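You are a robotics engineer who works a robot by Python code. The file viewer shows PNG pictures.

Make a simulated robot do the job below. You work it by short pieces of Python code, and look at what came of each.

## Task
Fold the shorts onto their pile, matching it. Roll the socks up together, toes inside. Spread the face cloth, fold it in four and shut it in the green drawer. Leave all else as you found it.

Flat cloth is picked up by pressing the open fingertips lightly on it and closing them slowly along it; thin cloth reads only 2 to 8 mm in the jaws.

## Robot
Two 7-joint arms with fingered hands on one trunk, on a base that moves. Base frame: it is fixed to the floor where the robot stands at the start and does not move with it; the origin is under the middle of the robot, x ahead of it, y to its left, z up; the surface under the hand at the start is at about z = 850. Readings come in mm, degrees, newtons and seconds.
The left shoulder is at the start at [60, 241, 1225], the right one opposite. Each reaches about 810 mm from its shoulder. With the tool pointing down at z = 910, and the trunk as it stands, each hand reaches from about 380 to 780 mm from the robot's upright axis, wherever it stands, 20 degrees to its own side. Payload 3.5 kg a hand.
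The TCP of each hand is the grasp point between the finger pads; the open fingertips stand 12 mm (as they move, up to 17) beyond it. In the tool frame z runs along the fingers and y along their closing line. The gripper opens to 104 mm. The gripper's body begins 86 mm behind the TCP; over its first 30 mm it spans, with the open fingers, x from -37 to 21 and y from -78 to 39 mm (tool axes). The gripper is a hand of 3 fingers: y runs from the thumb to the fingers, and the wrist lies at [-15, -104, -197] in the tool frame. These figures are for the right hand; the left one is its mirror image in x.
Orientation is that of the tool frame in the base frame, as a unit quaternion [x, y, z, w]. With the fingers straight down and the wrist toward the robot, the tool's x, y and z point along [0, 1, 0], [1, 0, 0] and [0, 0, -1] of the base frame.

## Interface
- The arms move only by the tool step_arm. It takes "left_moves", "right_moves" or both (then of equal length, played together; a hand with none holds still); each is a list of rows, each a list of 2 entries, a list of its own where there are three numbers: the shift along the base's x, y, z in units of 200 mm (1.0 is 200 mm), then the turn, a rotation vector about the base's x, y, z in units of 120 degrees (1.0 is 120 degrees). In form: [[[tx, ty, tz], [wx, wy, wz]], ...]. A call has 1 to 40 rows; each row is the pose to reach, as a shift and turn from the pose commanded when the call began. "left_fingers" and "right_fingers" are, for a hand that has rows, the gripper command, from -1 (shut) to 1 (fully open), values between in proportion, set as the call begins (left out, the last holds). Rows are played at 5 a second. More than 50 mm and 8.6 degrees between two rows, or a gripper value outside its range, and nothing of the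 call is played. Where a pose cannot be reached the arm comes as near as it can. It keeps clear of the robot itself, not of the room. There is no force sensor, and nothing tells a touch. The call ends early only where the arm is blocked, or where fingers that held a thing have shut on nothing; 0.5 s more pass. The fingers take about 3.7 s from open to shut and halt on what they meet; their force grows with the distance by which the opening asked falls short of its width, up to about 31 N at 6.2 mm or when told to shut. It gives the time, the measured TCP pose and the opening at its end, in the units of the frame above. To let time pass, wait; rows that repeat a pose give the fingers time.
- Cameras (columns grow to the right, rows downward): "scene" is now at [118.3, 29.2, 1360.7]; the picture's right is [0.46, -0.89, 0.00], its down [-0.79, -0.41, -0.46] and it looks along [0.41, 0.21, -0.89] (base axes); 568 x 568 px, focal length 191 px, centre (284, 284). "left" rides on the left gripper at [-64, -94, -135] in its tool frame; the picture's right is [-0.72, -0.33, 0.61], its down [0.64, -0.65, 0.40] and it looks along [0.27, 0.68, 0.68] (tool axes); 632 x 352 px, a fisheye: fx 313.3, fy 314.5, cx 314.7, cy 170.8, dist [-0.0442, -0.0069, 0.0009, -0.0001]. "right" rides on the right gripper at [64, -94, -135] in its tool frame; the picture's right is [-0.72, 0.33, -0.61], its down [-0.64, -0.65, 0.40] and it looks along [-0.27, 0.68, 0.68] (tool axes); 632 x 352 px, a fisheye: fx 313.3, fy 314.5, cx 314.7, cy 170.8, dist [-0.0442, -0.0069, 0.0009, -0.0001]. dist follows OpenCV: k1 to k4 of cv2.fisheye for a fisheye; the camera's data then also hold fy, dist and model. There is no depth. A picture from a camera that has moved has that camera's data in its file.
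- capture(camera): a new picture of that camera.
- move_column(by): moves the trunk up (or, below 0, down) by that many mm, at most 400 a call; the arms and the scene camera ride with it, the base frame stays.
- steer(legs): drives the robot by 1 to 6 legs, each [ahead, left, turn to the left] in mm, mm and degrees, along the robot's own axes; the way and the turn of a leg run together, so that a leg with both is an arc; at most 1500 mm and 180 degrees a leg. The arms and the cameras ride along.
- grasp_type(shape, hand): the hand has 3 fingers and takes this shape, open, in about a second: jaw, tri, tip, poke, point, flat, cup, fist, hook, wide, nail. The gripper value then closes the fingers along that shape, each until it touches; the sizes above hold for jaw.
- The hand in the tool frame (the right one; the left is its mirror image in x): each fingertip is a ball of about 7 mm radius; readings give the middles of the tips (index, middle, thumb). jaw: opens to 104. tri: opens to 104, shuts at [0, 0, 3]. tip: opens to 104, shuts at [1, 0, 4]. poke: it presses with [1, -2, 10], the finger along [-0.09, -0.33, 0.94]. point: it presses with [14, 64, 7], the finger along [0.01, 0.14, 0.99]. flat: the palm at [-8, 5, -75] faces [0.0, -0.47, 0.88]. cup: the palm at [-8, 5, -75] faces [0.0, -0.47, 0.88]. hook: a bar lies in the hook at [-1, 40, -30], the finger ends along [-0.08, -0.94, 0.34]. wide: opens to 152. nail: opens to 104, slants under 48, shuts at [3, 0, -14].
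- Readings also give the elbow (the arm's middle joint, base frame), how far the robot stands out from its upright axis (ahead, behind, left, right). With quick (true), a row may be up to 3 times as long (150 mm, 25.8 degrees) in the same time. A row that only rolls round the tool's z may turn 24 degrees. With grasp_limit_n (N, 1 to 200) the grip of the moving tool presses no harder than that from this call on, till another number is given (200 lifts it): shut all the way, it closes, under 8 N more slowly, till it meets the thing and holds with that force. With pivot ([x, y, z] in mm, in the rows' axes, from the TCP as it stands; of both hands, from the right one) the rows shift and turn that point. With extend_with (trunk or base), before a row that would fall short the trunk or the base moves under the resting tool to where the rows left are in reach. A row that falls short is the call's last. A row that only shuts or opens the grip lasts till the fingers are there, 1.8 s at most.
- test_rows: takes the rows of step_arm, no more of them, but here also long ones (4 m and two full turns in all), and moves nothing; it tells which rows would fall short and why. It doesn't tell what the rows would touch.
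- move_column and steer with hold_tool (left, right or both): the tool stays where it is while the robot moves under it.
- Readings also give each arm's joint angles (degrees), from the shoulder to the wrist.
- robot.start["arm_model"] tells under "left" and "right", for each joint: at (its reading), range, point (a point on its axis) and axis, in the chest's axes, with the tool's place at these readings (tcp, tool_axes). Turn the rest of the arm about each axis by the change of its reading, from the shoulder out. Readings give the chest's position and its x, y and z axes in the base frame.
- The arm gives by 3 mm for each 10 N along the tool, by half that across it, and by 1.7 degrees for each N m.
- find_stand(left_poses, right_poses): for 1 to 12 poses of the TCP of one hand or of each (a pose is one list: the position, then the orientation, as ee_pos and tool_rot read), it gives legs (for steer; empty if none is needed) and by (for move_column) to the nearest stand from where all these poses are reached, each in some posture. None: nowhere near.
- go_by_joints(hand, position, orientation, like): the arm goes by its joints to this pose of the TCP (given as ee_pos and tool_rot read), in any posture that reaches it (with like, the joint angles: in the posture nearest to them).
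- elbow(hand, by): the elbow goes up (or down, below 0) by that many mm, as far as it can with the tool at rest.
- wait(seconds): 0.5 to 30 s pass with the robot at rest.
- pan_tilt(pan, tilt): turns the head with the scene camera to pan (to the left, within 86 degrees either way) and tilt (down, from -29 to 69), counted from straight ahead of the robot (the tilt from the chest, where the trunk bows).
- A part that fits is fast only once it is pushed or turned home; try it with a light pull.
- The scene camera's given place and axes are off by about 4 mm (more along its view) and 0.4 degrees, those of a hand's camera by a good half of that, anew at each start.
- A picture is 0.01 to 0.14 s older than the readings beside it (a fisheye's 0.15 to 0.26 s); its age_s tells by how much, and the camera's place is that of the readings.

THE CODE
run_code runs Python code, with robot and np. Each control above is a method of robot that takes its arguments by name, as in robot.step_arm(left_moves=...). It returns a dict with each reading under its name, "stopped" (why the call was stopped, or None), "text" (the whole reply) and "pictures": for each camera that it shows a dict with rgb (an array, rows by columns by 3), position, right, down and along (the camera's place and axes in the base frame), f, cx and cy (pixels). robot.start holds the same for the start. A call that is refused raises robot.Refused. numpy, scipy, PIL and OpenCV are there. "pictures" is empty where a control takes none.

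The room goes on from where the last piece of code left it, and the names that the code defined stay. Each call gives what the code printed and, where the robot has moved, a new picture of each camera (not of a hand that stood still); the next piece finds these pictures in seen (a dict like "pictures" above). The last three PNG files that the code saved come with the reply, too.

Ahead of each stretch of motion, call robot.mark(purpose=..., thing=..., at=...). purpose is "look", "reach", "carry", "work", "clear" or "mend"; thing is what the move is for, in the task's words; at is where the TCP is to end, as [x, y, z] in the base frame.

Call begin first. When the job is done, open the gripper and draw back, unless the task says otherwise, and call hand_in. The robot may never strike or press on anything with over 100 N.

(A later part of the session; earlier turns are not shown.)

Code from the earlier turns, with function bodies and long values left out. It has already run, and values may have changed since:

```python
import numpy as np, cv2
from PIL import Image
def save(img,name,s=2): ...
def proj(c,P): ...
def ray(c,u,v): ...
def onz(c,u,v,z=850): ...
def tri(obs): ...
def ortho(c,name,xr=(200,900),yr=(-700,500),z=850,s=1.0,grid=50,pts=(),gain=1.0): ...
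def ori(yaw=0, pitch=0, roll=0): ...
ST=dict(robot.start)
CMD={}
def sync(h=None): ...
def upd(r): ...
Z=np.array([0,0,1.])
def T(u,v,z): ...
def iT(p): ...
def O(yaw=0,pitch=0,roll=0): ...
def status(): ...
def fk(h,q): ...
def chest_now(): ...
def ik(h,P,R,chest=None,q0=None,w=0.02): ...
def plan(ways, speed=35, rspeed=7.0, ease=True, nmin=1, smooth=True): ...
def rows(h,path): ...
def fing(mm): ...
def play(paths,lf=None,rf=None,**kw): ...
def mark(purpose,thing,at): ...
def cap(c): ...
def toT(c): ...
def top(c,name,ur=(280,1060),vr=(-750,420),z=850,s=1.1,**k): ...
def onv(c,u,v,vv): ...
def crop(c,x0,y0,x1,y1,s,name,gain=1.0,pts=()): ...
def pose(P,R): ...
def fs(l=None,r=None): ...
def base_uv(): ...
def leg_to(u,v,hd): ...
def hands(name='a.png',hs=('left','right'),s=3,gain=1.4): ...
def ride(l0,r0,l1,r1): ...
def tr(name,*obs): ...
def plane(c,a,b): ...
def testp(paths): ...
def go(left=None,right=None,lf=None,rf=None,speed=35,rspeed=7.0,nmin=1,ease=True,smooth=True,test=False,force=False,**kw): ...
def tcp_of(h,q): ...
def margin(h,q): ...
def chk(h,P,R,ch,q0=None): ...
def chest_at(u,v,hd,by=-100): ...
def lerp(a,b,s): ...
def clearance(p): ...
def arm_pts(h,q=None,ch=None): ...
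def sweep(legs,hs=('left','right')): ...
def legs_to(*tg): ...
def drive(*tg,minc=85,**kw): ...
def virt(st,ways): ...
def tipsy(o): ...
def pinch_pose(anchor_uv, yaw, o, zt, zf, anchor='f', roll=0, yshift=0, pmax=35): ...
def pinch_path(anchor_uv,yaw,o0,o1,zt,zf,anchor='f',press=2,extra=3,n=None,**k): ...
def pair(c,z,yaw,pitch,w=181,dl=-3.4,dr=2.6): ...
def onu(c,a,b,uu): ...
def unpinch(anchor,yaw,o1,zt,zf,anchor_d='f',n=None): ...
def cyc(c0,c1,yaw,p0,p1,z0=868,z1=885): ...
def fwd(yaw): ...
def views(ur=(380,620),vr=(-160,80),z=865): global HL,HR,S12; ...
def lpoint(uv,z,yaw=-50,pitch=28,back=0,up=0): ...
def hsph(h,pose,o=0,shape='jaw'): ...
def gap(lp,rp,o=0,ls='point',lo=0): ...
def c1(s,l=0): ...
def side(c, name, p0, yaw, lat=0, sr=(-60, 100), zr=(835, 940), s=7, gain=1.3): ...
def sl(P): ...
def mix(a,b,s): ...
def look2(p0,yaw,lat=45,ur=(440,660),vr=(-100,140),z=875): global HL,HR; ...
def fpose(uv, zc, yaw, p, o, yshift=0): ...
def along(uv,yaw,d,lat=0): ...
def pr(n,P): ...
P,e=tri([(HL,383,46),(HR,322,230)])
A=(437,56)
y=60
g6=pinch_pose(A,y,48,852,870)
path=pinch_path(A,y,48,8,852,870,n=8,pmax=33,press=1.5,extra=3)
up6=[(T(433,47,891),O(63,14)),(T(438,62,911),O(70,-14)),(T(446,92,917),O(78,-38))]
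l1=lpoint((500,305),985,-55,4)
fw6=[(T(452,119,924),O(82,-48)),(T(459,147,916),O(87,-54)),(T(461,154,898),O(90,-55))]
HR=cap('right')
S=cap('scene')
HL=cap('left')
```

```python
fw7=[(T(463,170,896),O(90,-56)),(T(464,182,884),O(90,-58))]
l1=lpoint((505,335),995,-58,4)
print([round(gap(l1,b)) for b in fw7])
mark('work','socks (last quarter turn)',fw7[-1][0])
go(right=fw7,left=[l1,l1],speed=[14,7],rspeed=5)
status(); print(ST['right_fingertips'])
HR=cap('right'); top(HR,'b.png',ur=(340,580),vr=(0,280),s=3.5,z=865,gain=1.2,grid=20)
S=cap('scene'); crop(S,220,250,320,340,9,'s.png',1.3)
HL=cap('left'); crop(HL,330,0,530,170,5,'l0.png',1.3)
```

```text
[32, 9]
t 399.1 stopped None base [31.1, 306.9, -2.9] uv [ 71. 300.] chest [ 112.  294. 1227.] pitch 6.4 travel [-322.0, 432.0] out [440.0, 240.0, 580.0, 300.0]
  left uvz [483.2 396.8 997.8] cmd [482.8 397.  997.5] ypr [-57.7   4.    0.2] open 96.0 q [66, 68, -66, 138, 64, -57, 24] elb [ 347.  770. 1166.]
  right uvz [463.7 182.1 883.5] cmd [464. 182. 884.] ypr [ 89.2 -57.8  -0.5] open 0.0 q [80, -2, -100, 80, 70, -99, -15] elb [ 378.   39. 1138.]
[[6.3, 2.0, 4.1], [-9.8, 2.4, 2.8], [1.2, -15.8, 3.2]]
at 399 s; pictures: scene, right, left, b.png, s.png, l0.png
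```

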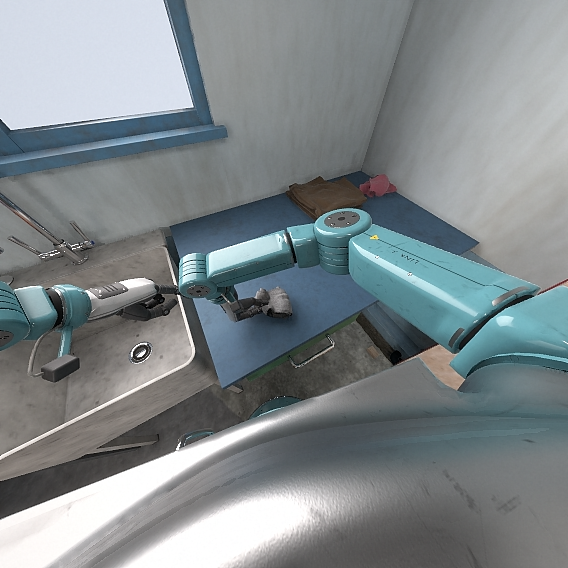

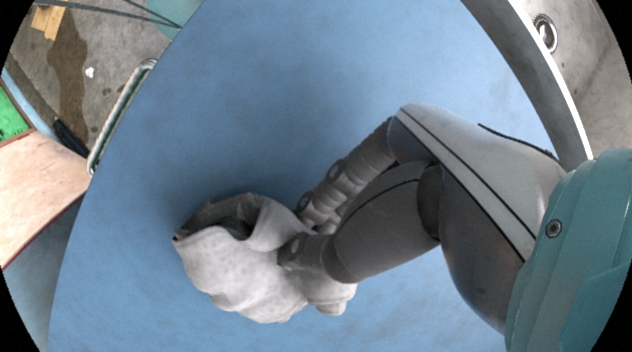

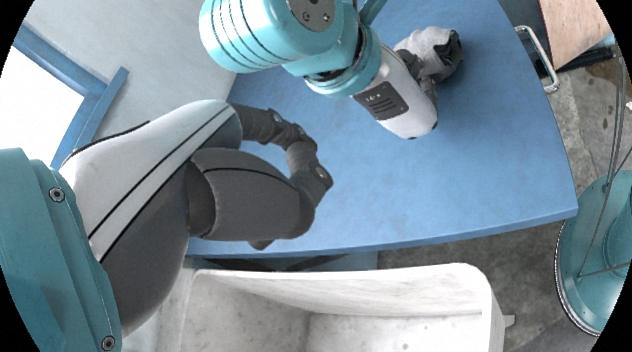

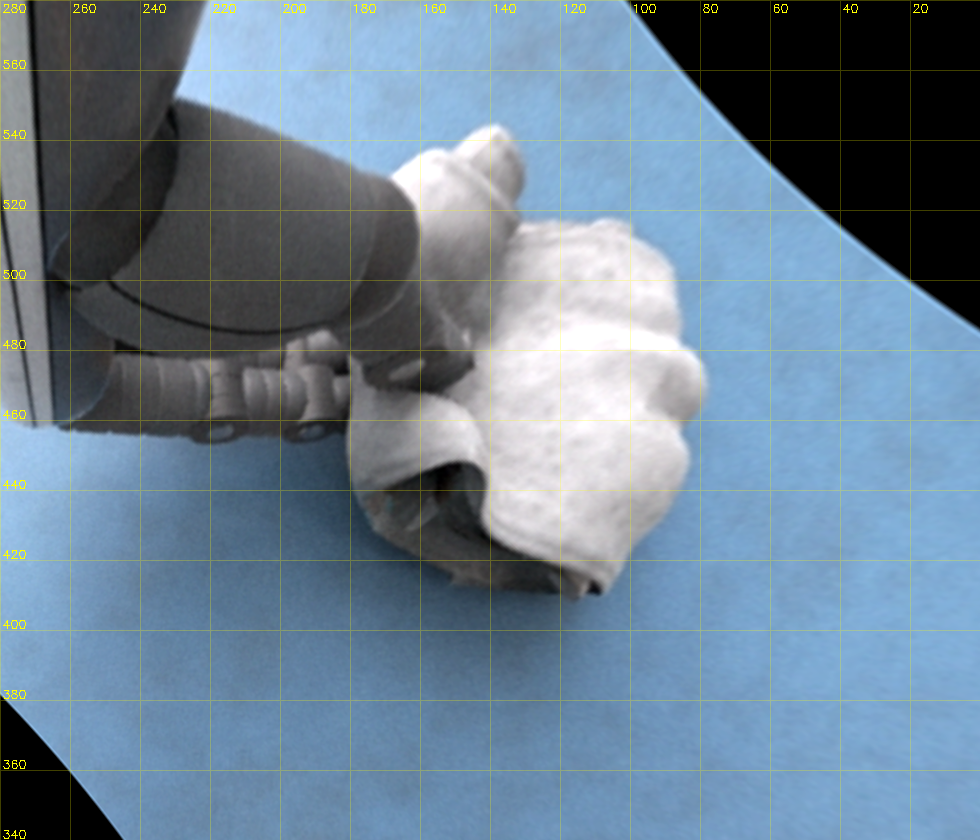

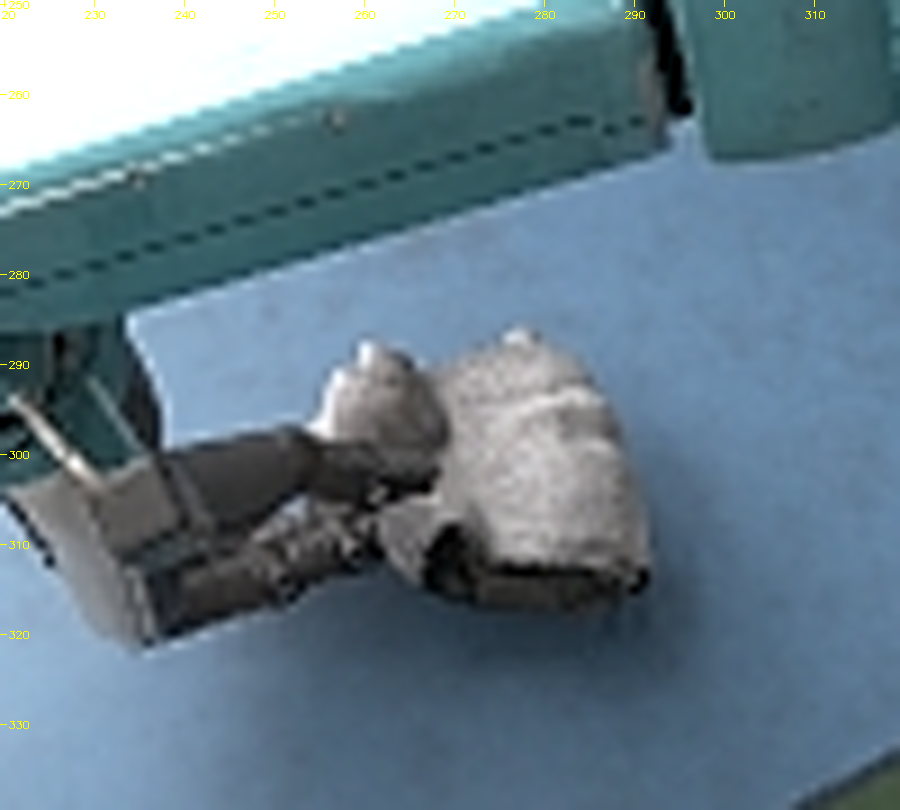

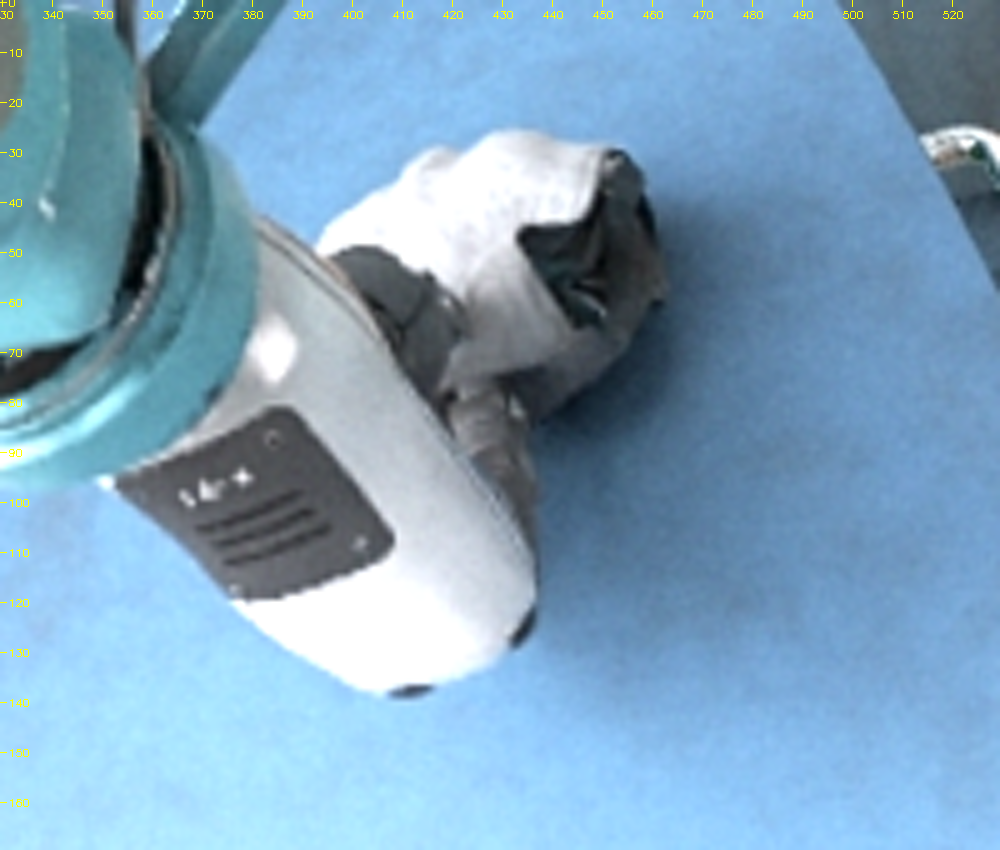

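```python
P,R=CMD['right']; fc=iT(P+R.apply([0,2.2,3.6])); print(np.round(fc))
op=[fpose(fc[:2],fc[2],90,-58+2*(i+1),min(50,5.6*i),yshift=-4*max(0,1-i/3)) for i in range(9)]
mark('clear','socks',T(455,140,985))
print([round(gap(CMD['left'],b,30)) for b in op], testp({'right':op})[:80])
play({'right':op},rf=60)
go(right=[fpose((fc[0],fc[1]+20),fc[2]+6,90,-36,56),fpose((fc[0],fc[1]+22),fc[2]+50,86,-22,60),(T(470,120,990),O(70,0))],speed=[12,20,28],rspeed=7)
status(); print(ST['right_fingertips'])
HR=cap('right'); top(HR,'b.png',ur=(340,580),vr=(20,300),s=3.5,z=870,gain=1.2,grid=20)
S=cap('scene'); crop(S,220,250,320,340,9,'s.png',1.3)
HL=cap('left'); crop(HL,350,0,510,140,6,'l0.png',1.2)
```

```text
[464. 180. 880.]
[16, 27, 34, 39, 43, 48, 53, 59, 65] every row is in reach
right fingertips at the last pose, as now bent (base frame
t 403.7 stopped None base [31.1, 306.9, -2.9] uv [ 71. 300.] chest [ 112.  294. 1227.] pitch 6.4 travel [-322.0, 432.0] out [480.0, 240.0, 580.0, 510.0]
  left uvz [483.2 396.9 997.7] cmd [482.8 397.  997.5] ypr [-57.6   4.1   0.1] open 96.0 q [66, 68, -66, 138, 64, -57, 24] elb [ 347.  770. 1166.]
  right uvz [470.2 119.9 990.6] cmd [470. 120. 990.] ypr [69.8  0.  -0.1] open 59.2 q [71, 47, -65, 114, 88, -66, -19] elb [ 257. -182. 1138.]
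[[5.7, 36.9, 3.7], [-11.4, 37.2, 3.8], [-0.7, -37.7, 3.5]]
at 404 s; pictures: scene, right, b.png, s.png, l0.png
```

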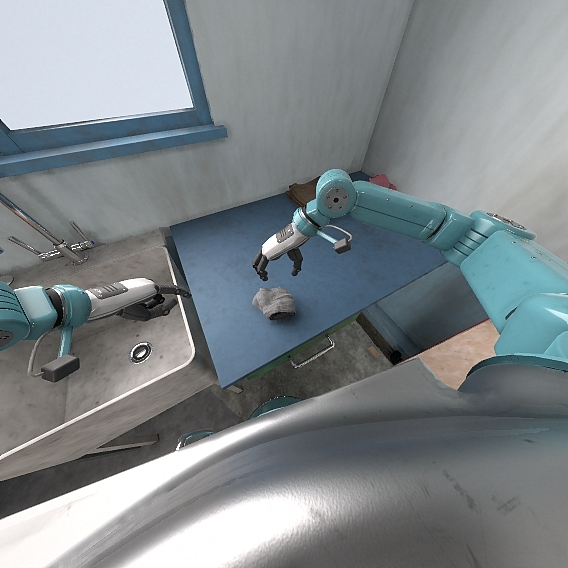

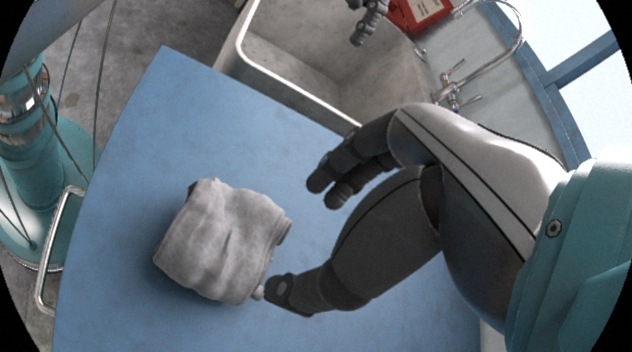

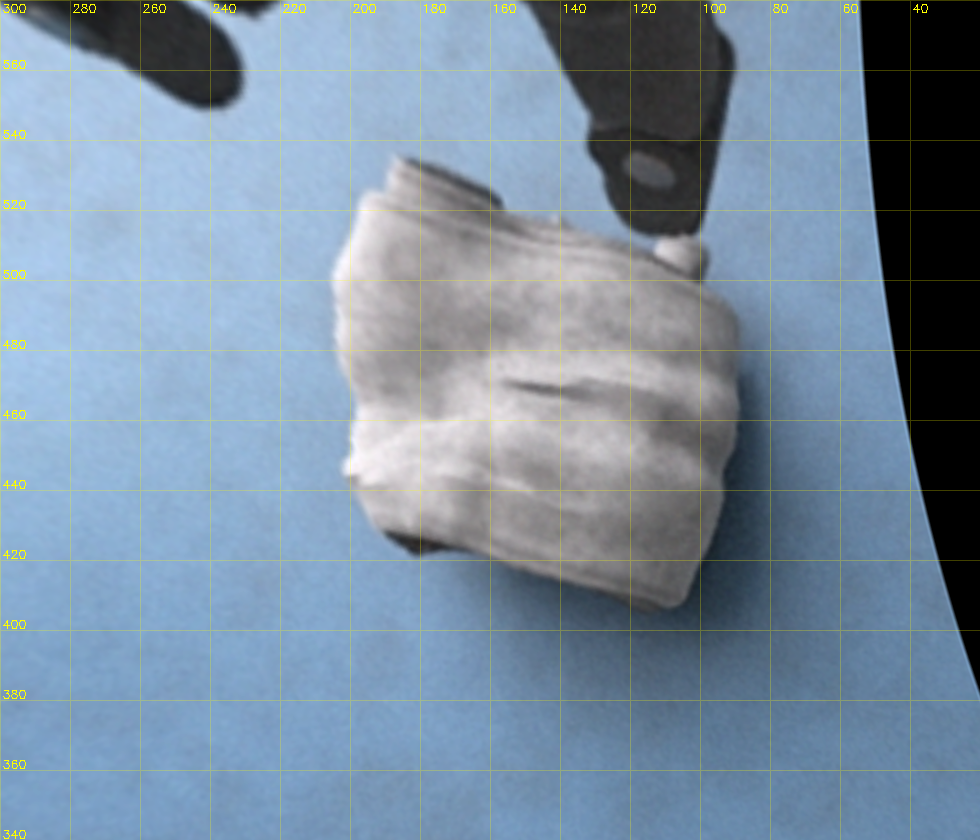

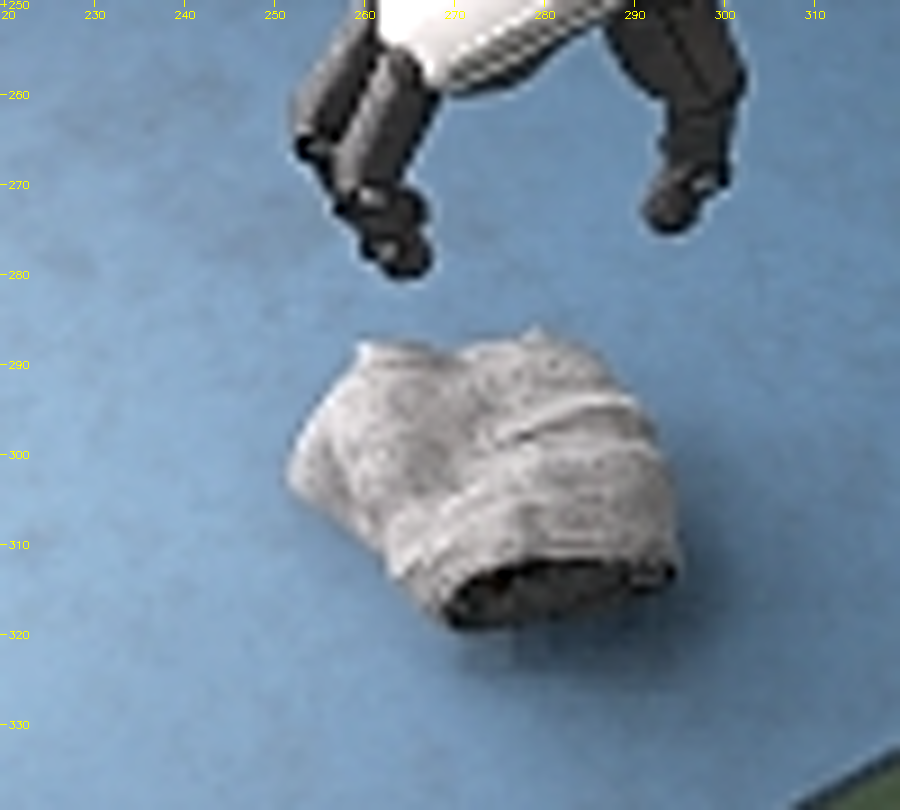

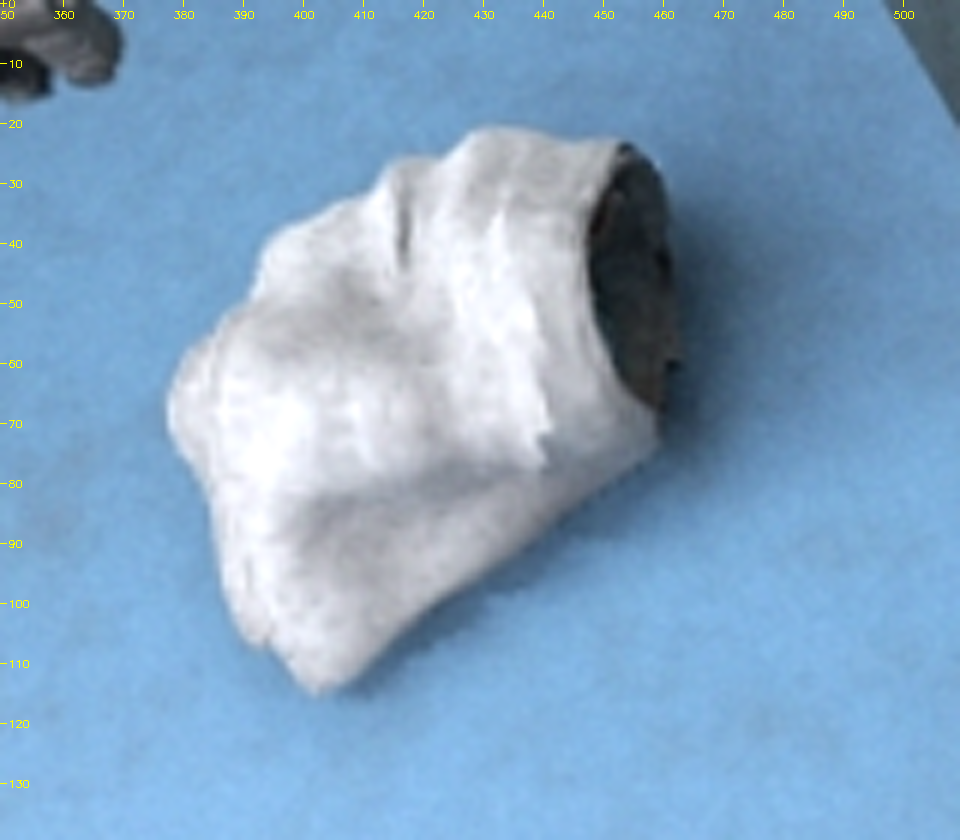

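```python
P,e=tri([(HL,402,114),(S,251.8,302.5)]); pr('far front',P); print(np.round(e,1))
P,e=tri([(HL,453,24),(S,294.3,313.5),(HR,153,259)]); pr('near rear',P); print(np.round(e,1))
P,e=tri([(HL,458.5,70),(S,269,319),(HR,190,186)]); pr('near front',P); print(np.round(e,1))
P,e=tri([(HL,417,35),(HR,228,243),(S,279,296.5)]); pr('top wrinkle',P); print(np.round(e,1))
P,e=tri([(HR,259,291),(S,279,286.5)]); pr('far rear',P); print(np.round(e,1))
crop(HR,130,160,320,320,6,'r.png',1.3)
crop(S,245,280,305,330,16,'s.png',2.0)
```

```text
far front [501. 205. 861.]
[3.3 3.3]
near rear [403. 108. 883.]
[ 7.7 10.9  4.3]
near front [419. 181. 876.]
[2.6 4.4 3. ]
top wrinkle [454. 131. 908.]
[2.  3.  4.1]
far rear [508. 107. 867.]
[1.5 1.5]
at 404 s; pictures: r.png, s.png
```

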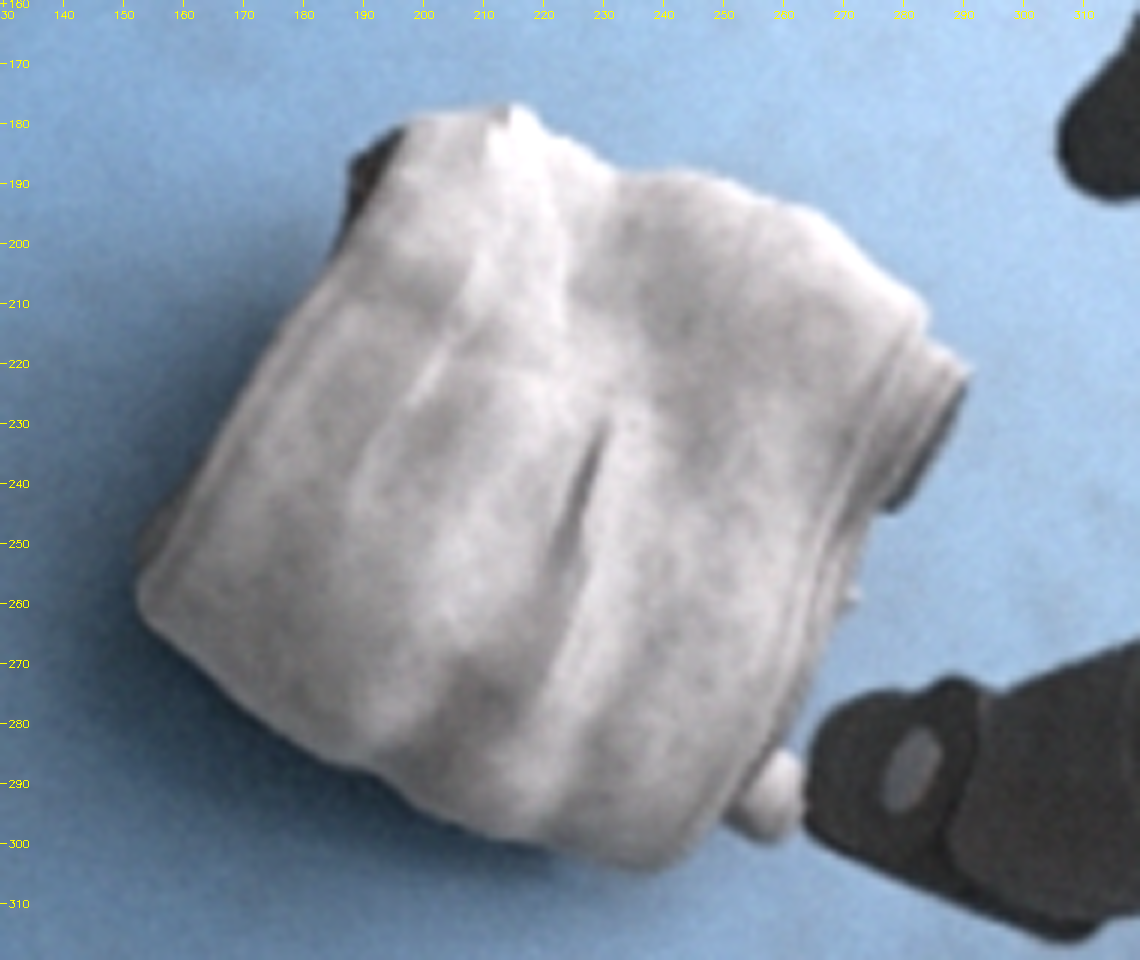

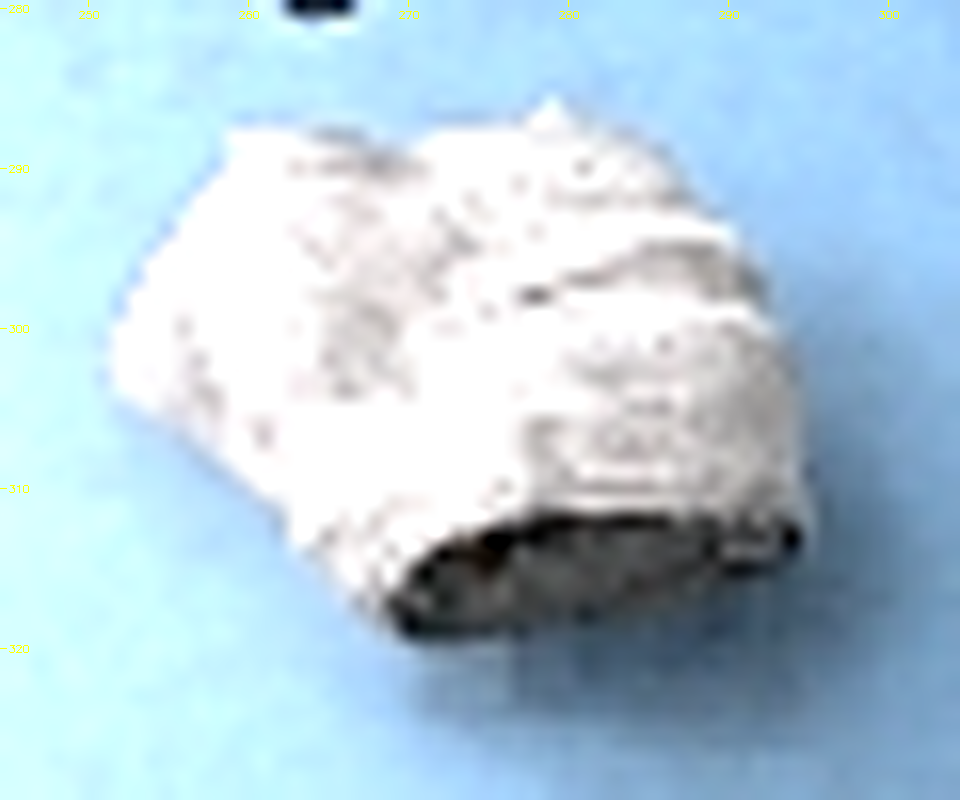

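```python
stand=(195,-90,-3)
rp=virt(stand,[(T(660,-420,1010),O(-35,12))])[0]; lp=virt(stand,[(T(640,130,1010),O(-30,0))])[0]
print(np.round(iT(rp[0])),np.round(iT(lp[0])))
go(right=[rp],left=[lp],test=True)
print(robot.test_rows(right_moves=rows('right',[rp]),left_moves=rows('left',[lp]))['text'])
```

```text
[ 490.  -87. 1010.] [ 541.  461. 1010.]
19 rows; every row is in reach
every row is in reach
left fingertips at the last pose, as now bent (base frame): [[523.0, 485.0, 1010.0], [475.0, 540.0, 1067.0], [494.0, 497.0, 1037.0]]
right fingertips at the last pose, as now bent (base frame): [[530.0, -39.0, 1014.0], [520.0, -53.0, 1014.0], [466.0, -2.0, 999.0]]
at 404 s; pictures: scene
```

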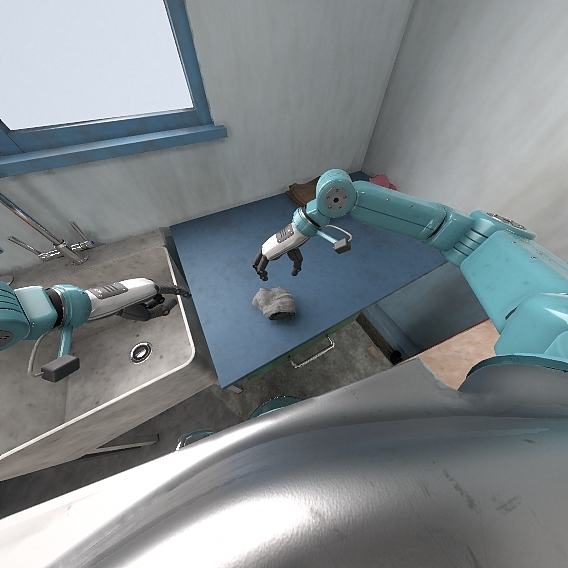

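```python
mark('reach','face cloth',T(660,-445,1010))
go(right=[rp],left=[lp],rf=70,speed=35,rspeed=8)
upd(robot.grasp_type(shape='jaw',hand='left')); sync()
status()
legs=legs_to((135,-45,-6),(195,-115,-3)); print(sweep(legs))
```

```text
t 408.4 stopped None base [31.1, 306.9, -2.9] uv [ 71. 300.] chest [ 112.  294. 1228.] pitch 6.3 travel [-322.0, 432.0] out [530.0, 240.0, 590.0, 550.0]
  left uvz [ 540.7  460.7 1009.8] cmd [ 540.7  460.7 1009.8] ypr [-37.2  -0.    0. ] open 95.0 q [70, 72, -64, 131, 64, -64, 34] elb [ 335.  781. 1184.]
  right uvz [ 489.1  -86.9 1010.1] cmd [ 489.1  -86.9 1010.1] ypr [-42.6  11.9   0.2] open 67.2 q [60, 58, -58, 131, 26, -104, 86] elb [ 196. -212. 1131.]
104.8978574031729
at 409 s; pictures: scene, right, left
```

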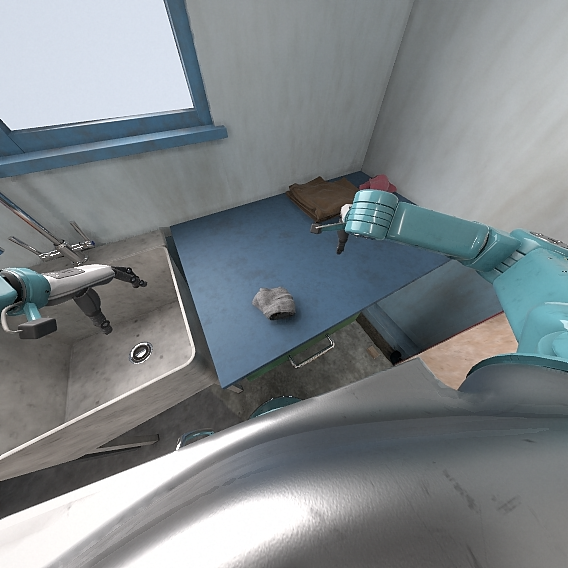

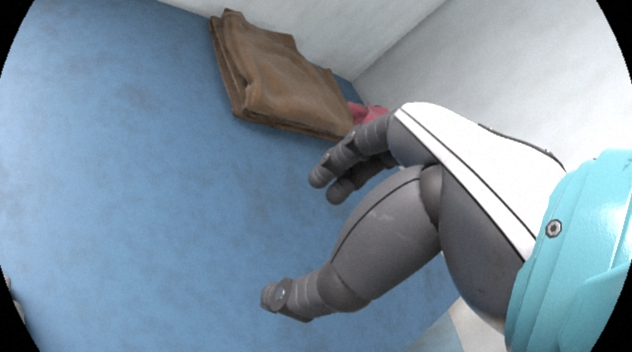

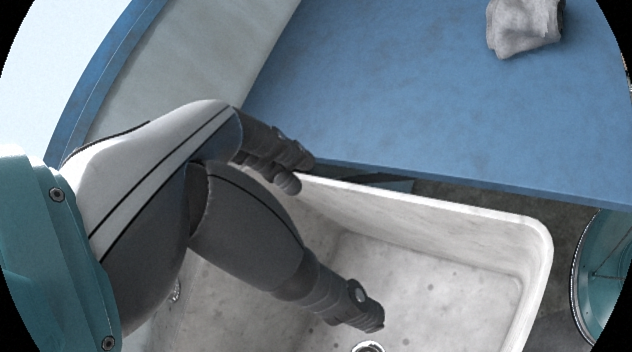

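```python
drive((135,-45,-6),(195,-110,-3))
upd(robot.pan_tilt(pan=-25,tilt=45)); sync()
S=cap('scene'); HR=cap('right'); HL=cap('left')
px=proj(S,T(815,-600,870)); print(px)
crop(S,int(px[0])-50,int(px[1])-45,int(px[0])+50,int(px[1])+45,9,'s.png',1.4)
px=proj(HR,T(815,-600,870)); print(px)
Image.fromarray(cv2.resize(HR['rgb'],None,fx=2,fy=2,interpolation=cv2.INTER_CUBIC)).save('r.png')
```

```text
legs [[112.7, -332.6, 4.4], [64.9, -60.1, 3.0]] clear 110
t 411.8 stopped None base [205.9, -81.9, 3.7] uv [ 193. -108.] chest [ 233. -114. 1228.] pitch 6.4 travel [-322.0, 432.0] out [530.0, 240.0, 590.0, 550.0]
  left uvz [ 638.7  102.1 1009.7] cmd [ 638.7  102.1 1009.7] ypr [-30.5  -0.2   0.1] open 98.6 q [70, 72, -64, 131, 64, -64, 34] elb [ 396.  397. 1184.]
  right uvz [ 652.4 -447.9 1009.6] cmd [ 652.4 -447.9 1009.6] ypr [-35.8  11.8   0.2] open 67.2 q [60, 58, -58, 131, 26, -104, 86] elb [ 375. -606. 1131.]
[320.26894894 262.92353894]
[289.63158707 174.18415868]
at 413 s; pictures: scene, right, left, s.png, r.png
```

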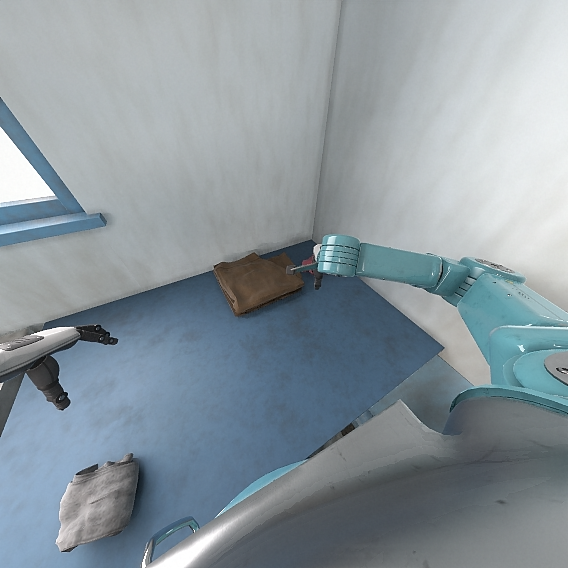

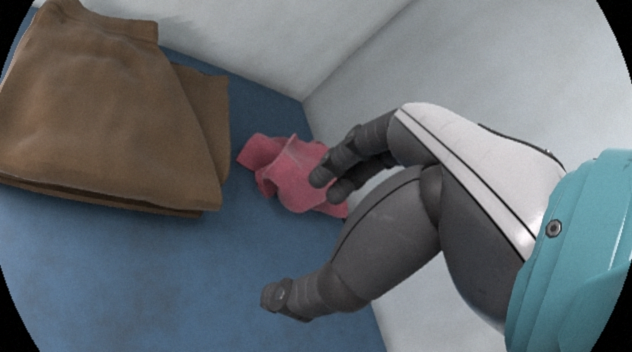

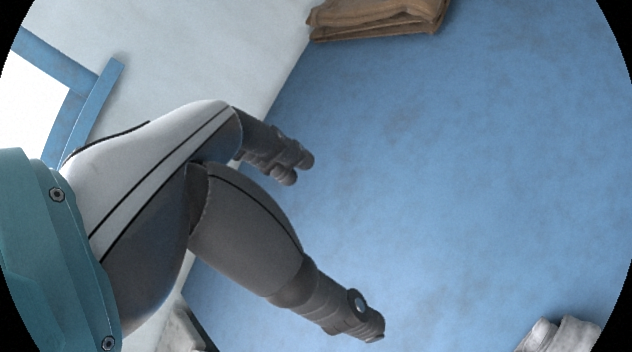

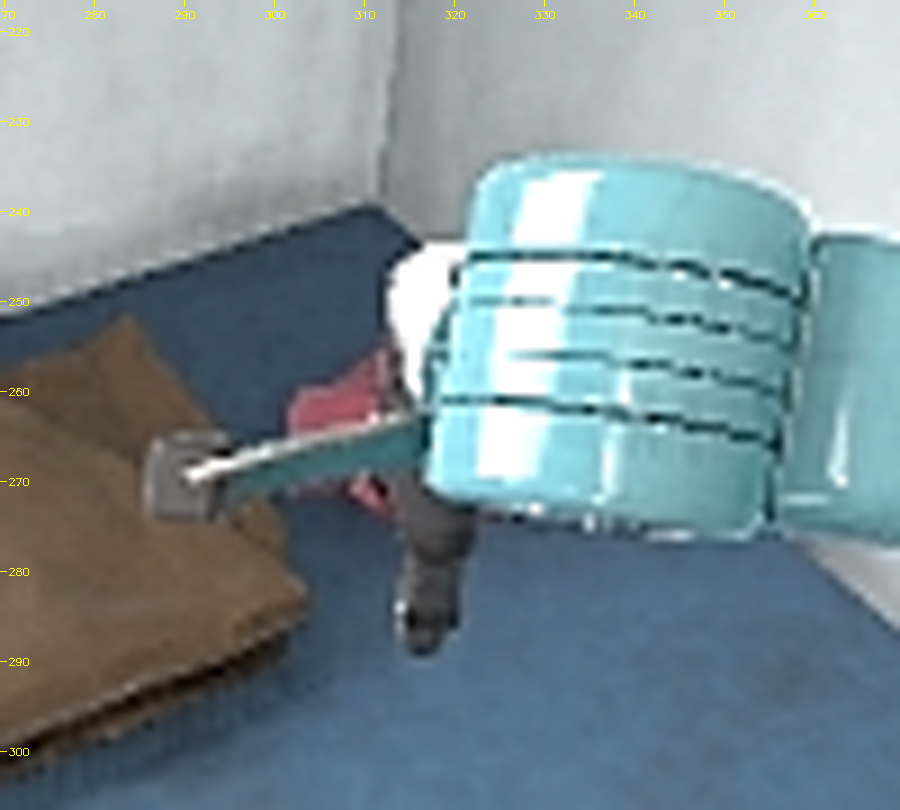

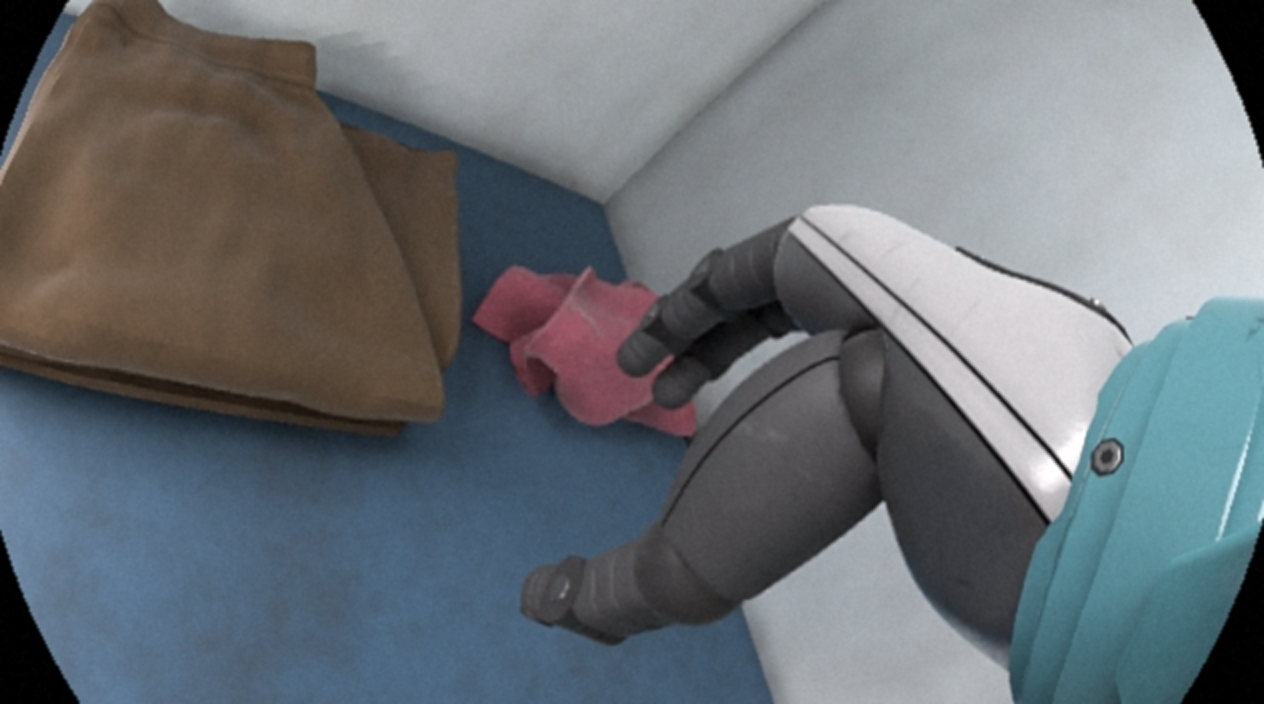

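```python
crop(HR,225,115,365,230,8,'r.png',1.7)
HR1=HR
```

```text
at 413 s; pictures: r.png
```

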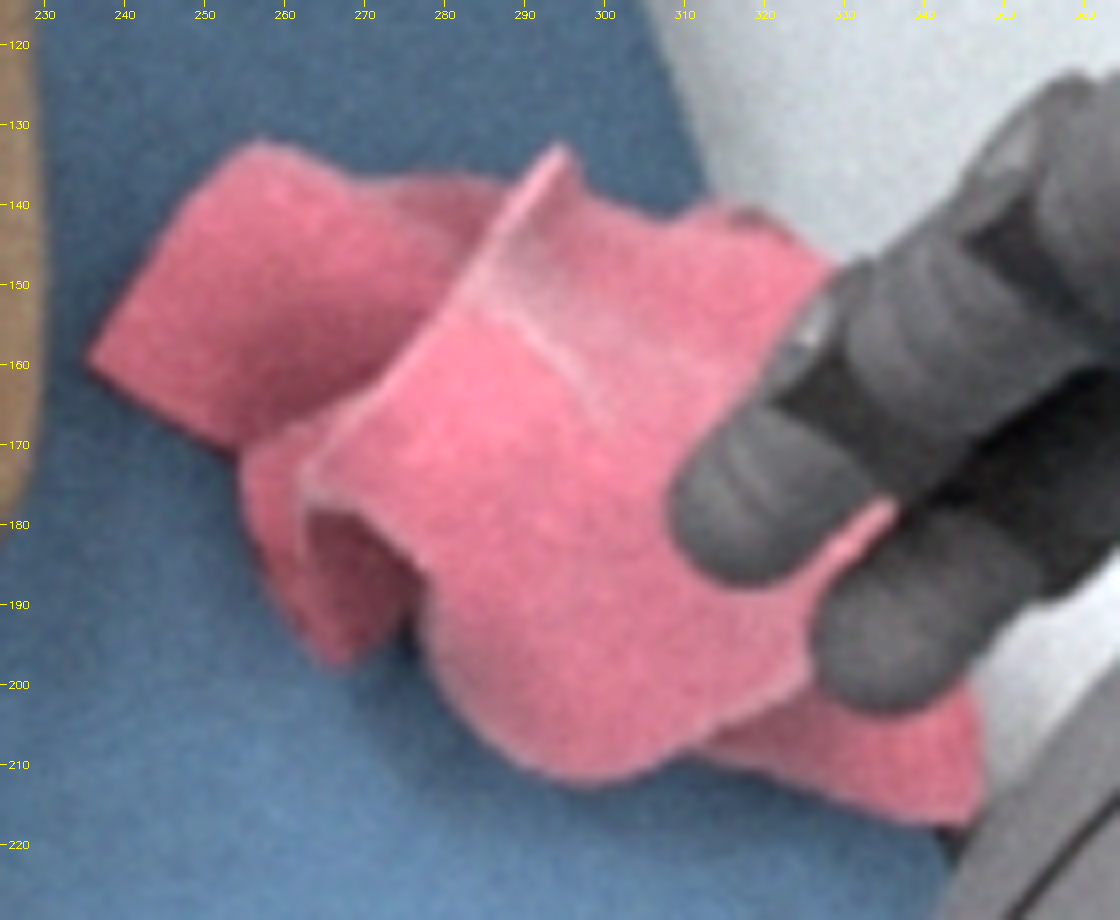

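```python
for n,px in [('left corner',(236,159.5)),('its edge a',(254,171)),('its edge b',(250,138)),('right',(346,217)),('front lobe',(266,197)),('front',(298,212))]:
    pr(n,onz(HR,*px,854))
```

```text
left corner [ 831. -524.  854.]
its edge a [ 819. -551.  854.]
its edge b [ 877. -555.  854.]
right [ 769. -721.  854.]
front lobe [ 781. -562.  854.]
front [ 766. -614.  854.]
at 413 s; pictures: none, as the robot has not moved
```

```python
q=np.array(ST['right_joint angles'],float)
ways=[(T(720,-485,990),O(-28,10)),(T(790,-525,960),O(-20,6)),(T(825,-540,900),O(-15,5)),(T(830,-540,863),O(-15,5))]
for w in ways:
    q,e,er,el=ik('right',*w,None,q); print(np.round(q),round(e),np.round(iT(el)))
go(right=ways,test=True)
```

```text
[ 61.  58. -57. 113.  29. -83.  72.] 0 [ 375. -609. 1135.]
[ 64.  52. -57.  87.  39. -65.  51.] 0 [ 404. -589. 1131.]
[ 64.  44. -59.  67.  43. -51.  37.] 0 [ 428. -561. 1113.]
[ 62.  41. -60.  60.  42. -46.  36.] 0 [ 435. -547. 1100.]
10 rows; every row is in reach
at 413 s; pictures: scene
```

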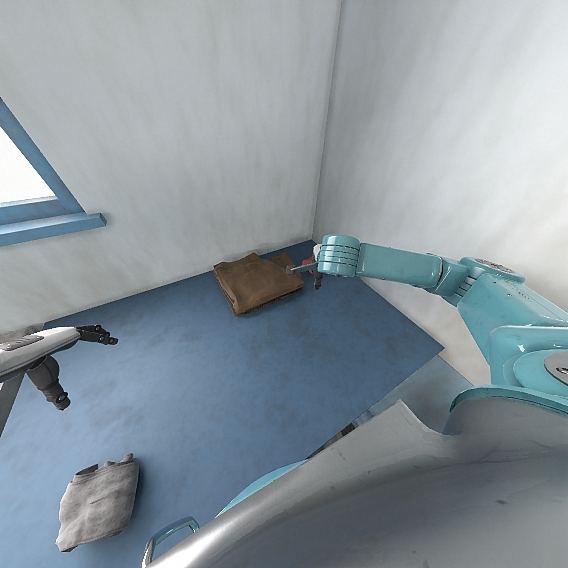

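```python
mark('reach','face cloth (corner)',T(835,-540,863))
go(right=[(T(720,-490,995),O(-28,10)),(T(785,-535,968),O(-20,6))],rf=70,speed=28)
status()
HR=cap('right'); HR2=HR
crop(HR,170,90,400,330,5,'r.png',1.7)
top(HR,'b.png',ur=(700,940),vr=(-730,-450),s=3.5,z=856,gain=1.6,grid=20)
```

```text
t 414.9 stopped None base [206.2, -82.1, 3.7] uv [ 194. -108.] chest [ 232. -113. 1228.] pitch 6.3 travel [-322.0, 432.0] out [680.0, 240.0, 590.0, 540.0]
  left uvz [ 638.3  102.4 1009.9] cmd [ 638.4  102.3 1009.9] ypr [-30.5  -0.1   0.1] open 98.6 q [70, 72, -64, 131, 64, -64, 34] elb [ 396.  397. 1184.]
  right uvz [ 784.9 -535.1  967.9] cmd [ 785. -535.  968.] ypr [-20.    5.8   0.1] open 67.5 q [64, 54, -56, 88, 40, -66, 49] elb [ 398. -594. 1133.]
at 415 s; pictures: scene, right, r.png, b.png
```

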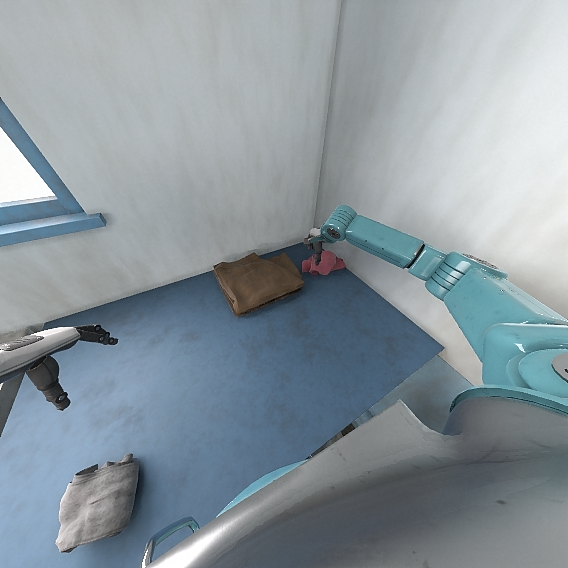

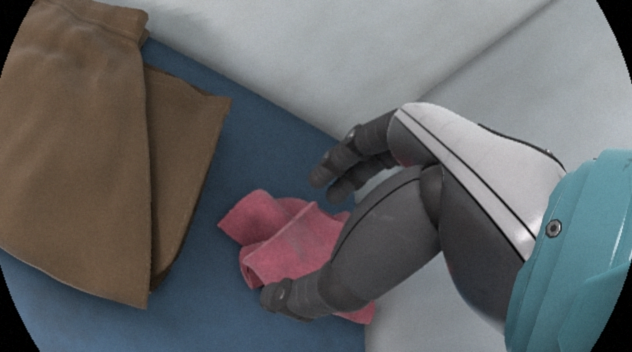

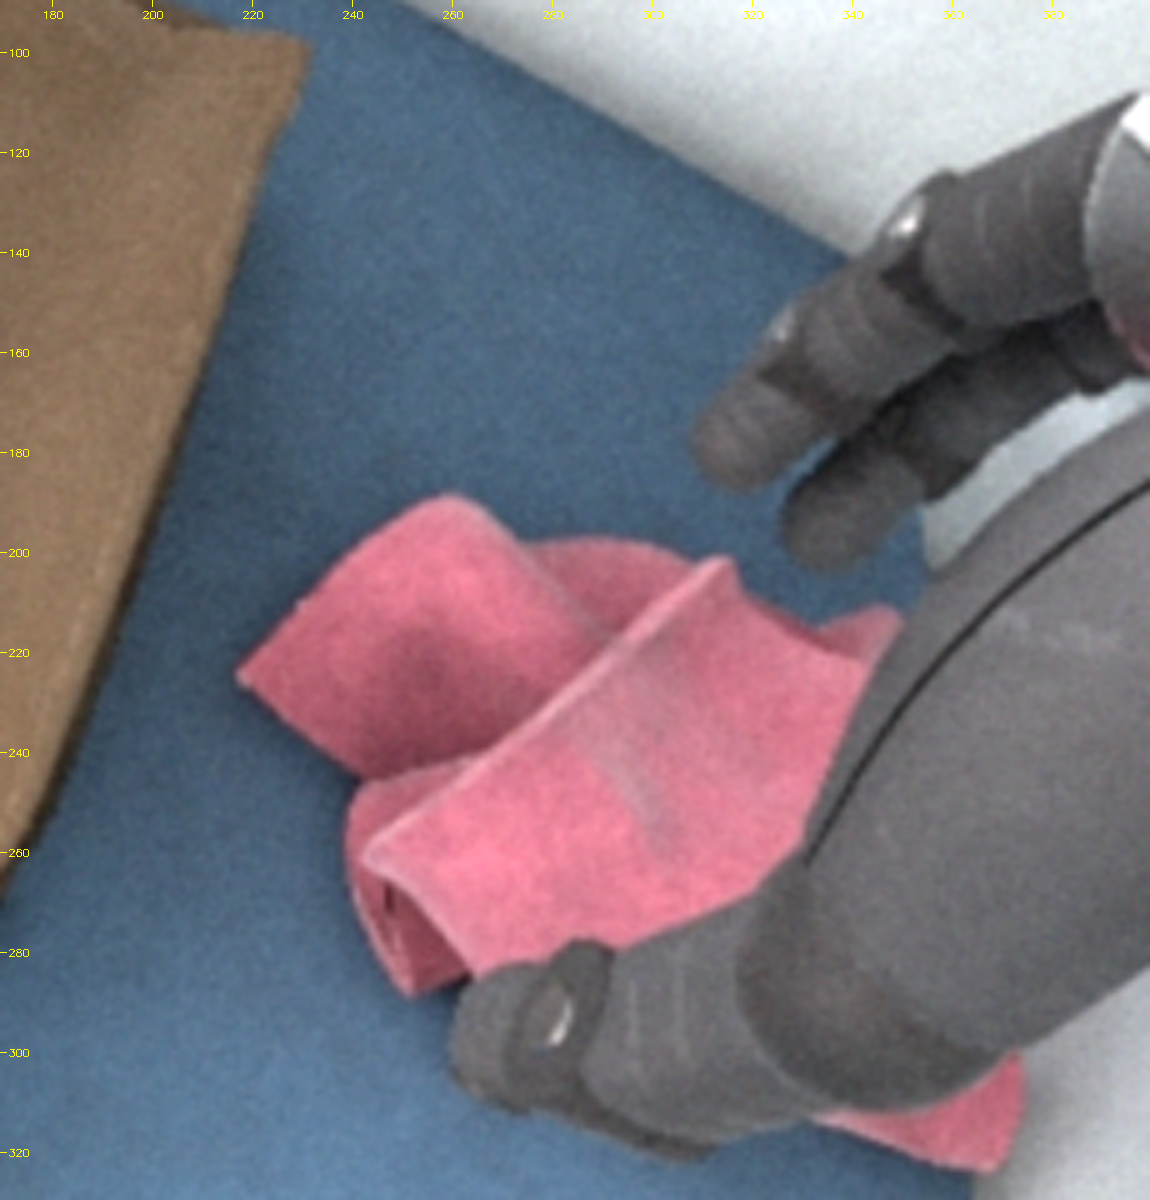

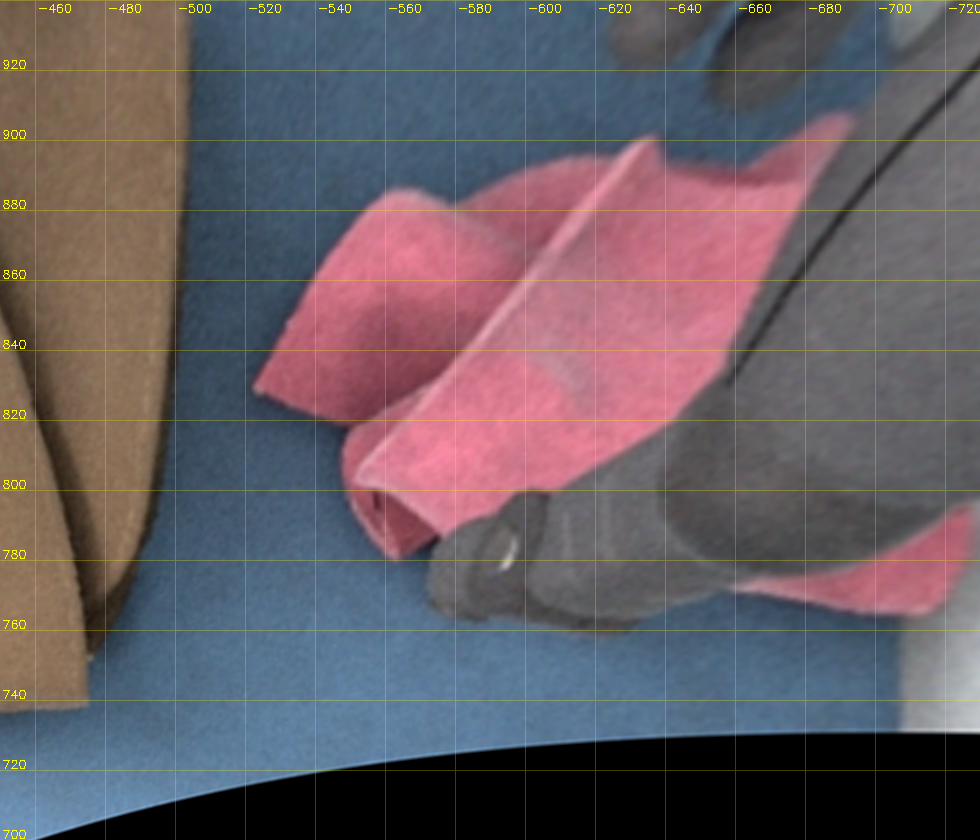

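```python
for n,a,b in [('corner',(236,159.5),(217,225)),('arch',(257,132.5),(259,189)),('ridge near',(262.5,175),(243,261)),('ridge far',(294.5,133),(314,201.5)),('lobe',(266,197),(252,288)),('right',(345,217),(367,323))]:
    P,e=tri([(HR1,*a),(HR2,*b)]); print(n,np.round(iT(P)),np.round(e,1))
```

```text
corner [ 829. -523.  856.] [0.1 0.1]
arch [ 869. -550.  876.] [0.3 0.3]
ridge near [ 793. -540.  881.] [0. 0.]
ridge far [ 858. -592.  906.] [0.3 0.3]
lobe [ 783. -566.  851.] [0.9 0.9]
right [ 764. -707.  861.] [0.2 0.2]
at 415 s; pictures: none, as the robot has not moved
```

```python
y=-38; A=along((829,-523),y,11,-11); print(A)
g=pinch_pose(A,y,32,852.5,852.5,anchor='t')
path=pinch_path(A,y,32,2,852.5,852.5,anchor='t',n=6,pmax=10,press=2)
print(np.round(iT(g[0])))
q=np.array(ST['right_joint angles'],float); q,e,er,el=ik('right',*g,None,q); print(np.round(q),round(e),np.round(iT(el)))
go(right=[(g[0]+55*Z-4*fwd(y),g[1]),g],rf=32,speed=[14,13])
HR=cap('right'); crop(HR,200,130,400,320,5,'r0.png',1.7)
play({'right':path},rf=0)
status(); print(ST['right_fingertips'])
HR=cap('right'); crop(HR,200,130,400,320,5,'r.png',1.7)
```

```text
(np.float64(830.8958420610917), np.float64(-538.4403945182562))
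[ 849. -553.  863.]
[ 68.  29. -60.  42.  32. -56.  54.] 0 [ 479. -495. 1109.]
t 419.8 stopped None base [206.2, -82.1, 3.7] uv [ 194. -108.] chest [ 232. -113. 1229.] pitch 6.3 travel [-322.0, 432.0] out [710.0, 240.0, 590.0, 450.0]
  left uvz [ 638.   102.6 1010. ] cmd [ 638.4  102.3 1009.9] ypr [-30.5  -0.1   0.1] open 98.6 q [70, 72, -64, 131, 64, -64, 34] elb [ 396.  397. 1185.]
  right uvz [ 841.  -545.1  864.5] cmd [ 840.5 -546.   861.3] ypr [-37.9   4.4   0. ] open 0.0 q [65, 32, -59, 52, 26, -58, 61] elb [ 463. -510. 1099.]
[[6.0, 5.5, 4.3], [-9.8, 6.1, 4.2], [0.3, -9.0, 2.4]]
at 420 s; pictures: scene, right, r0.png, r.png
```

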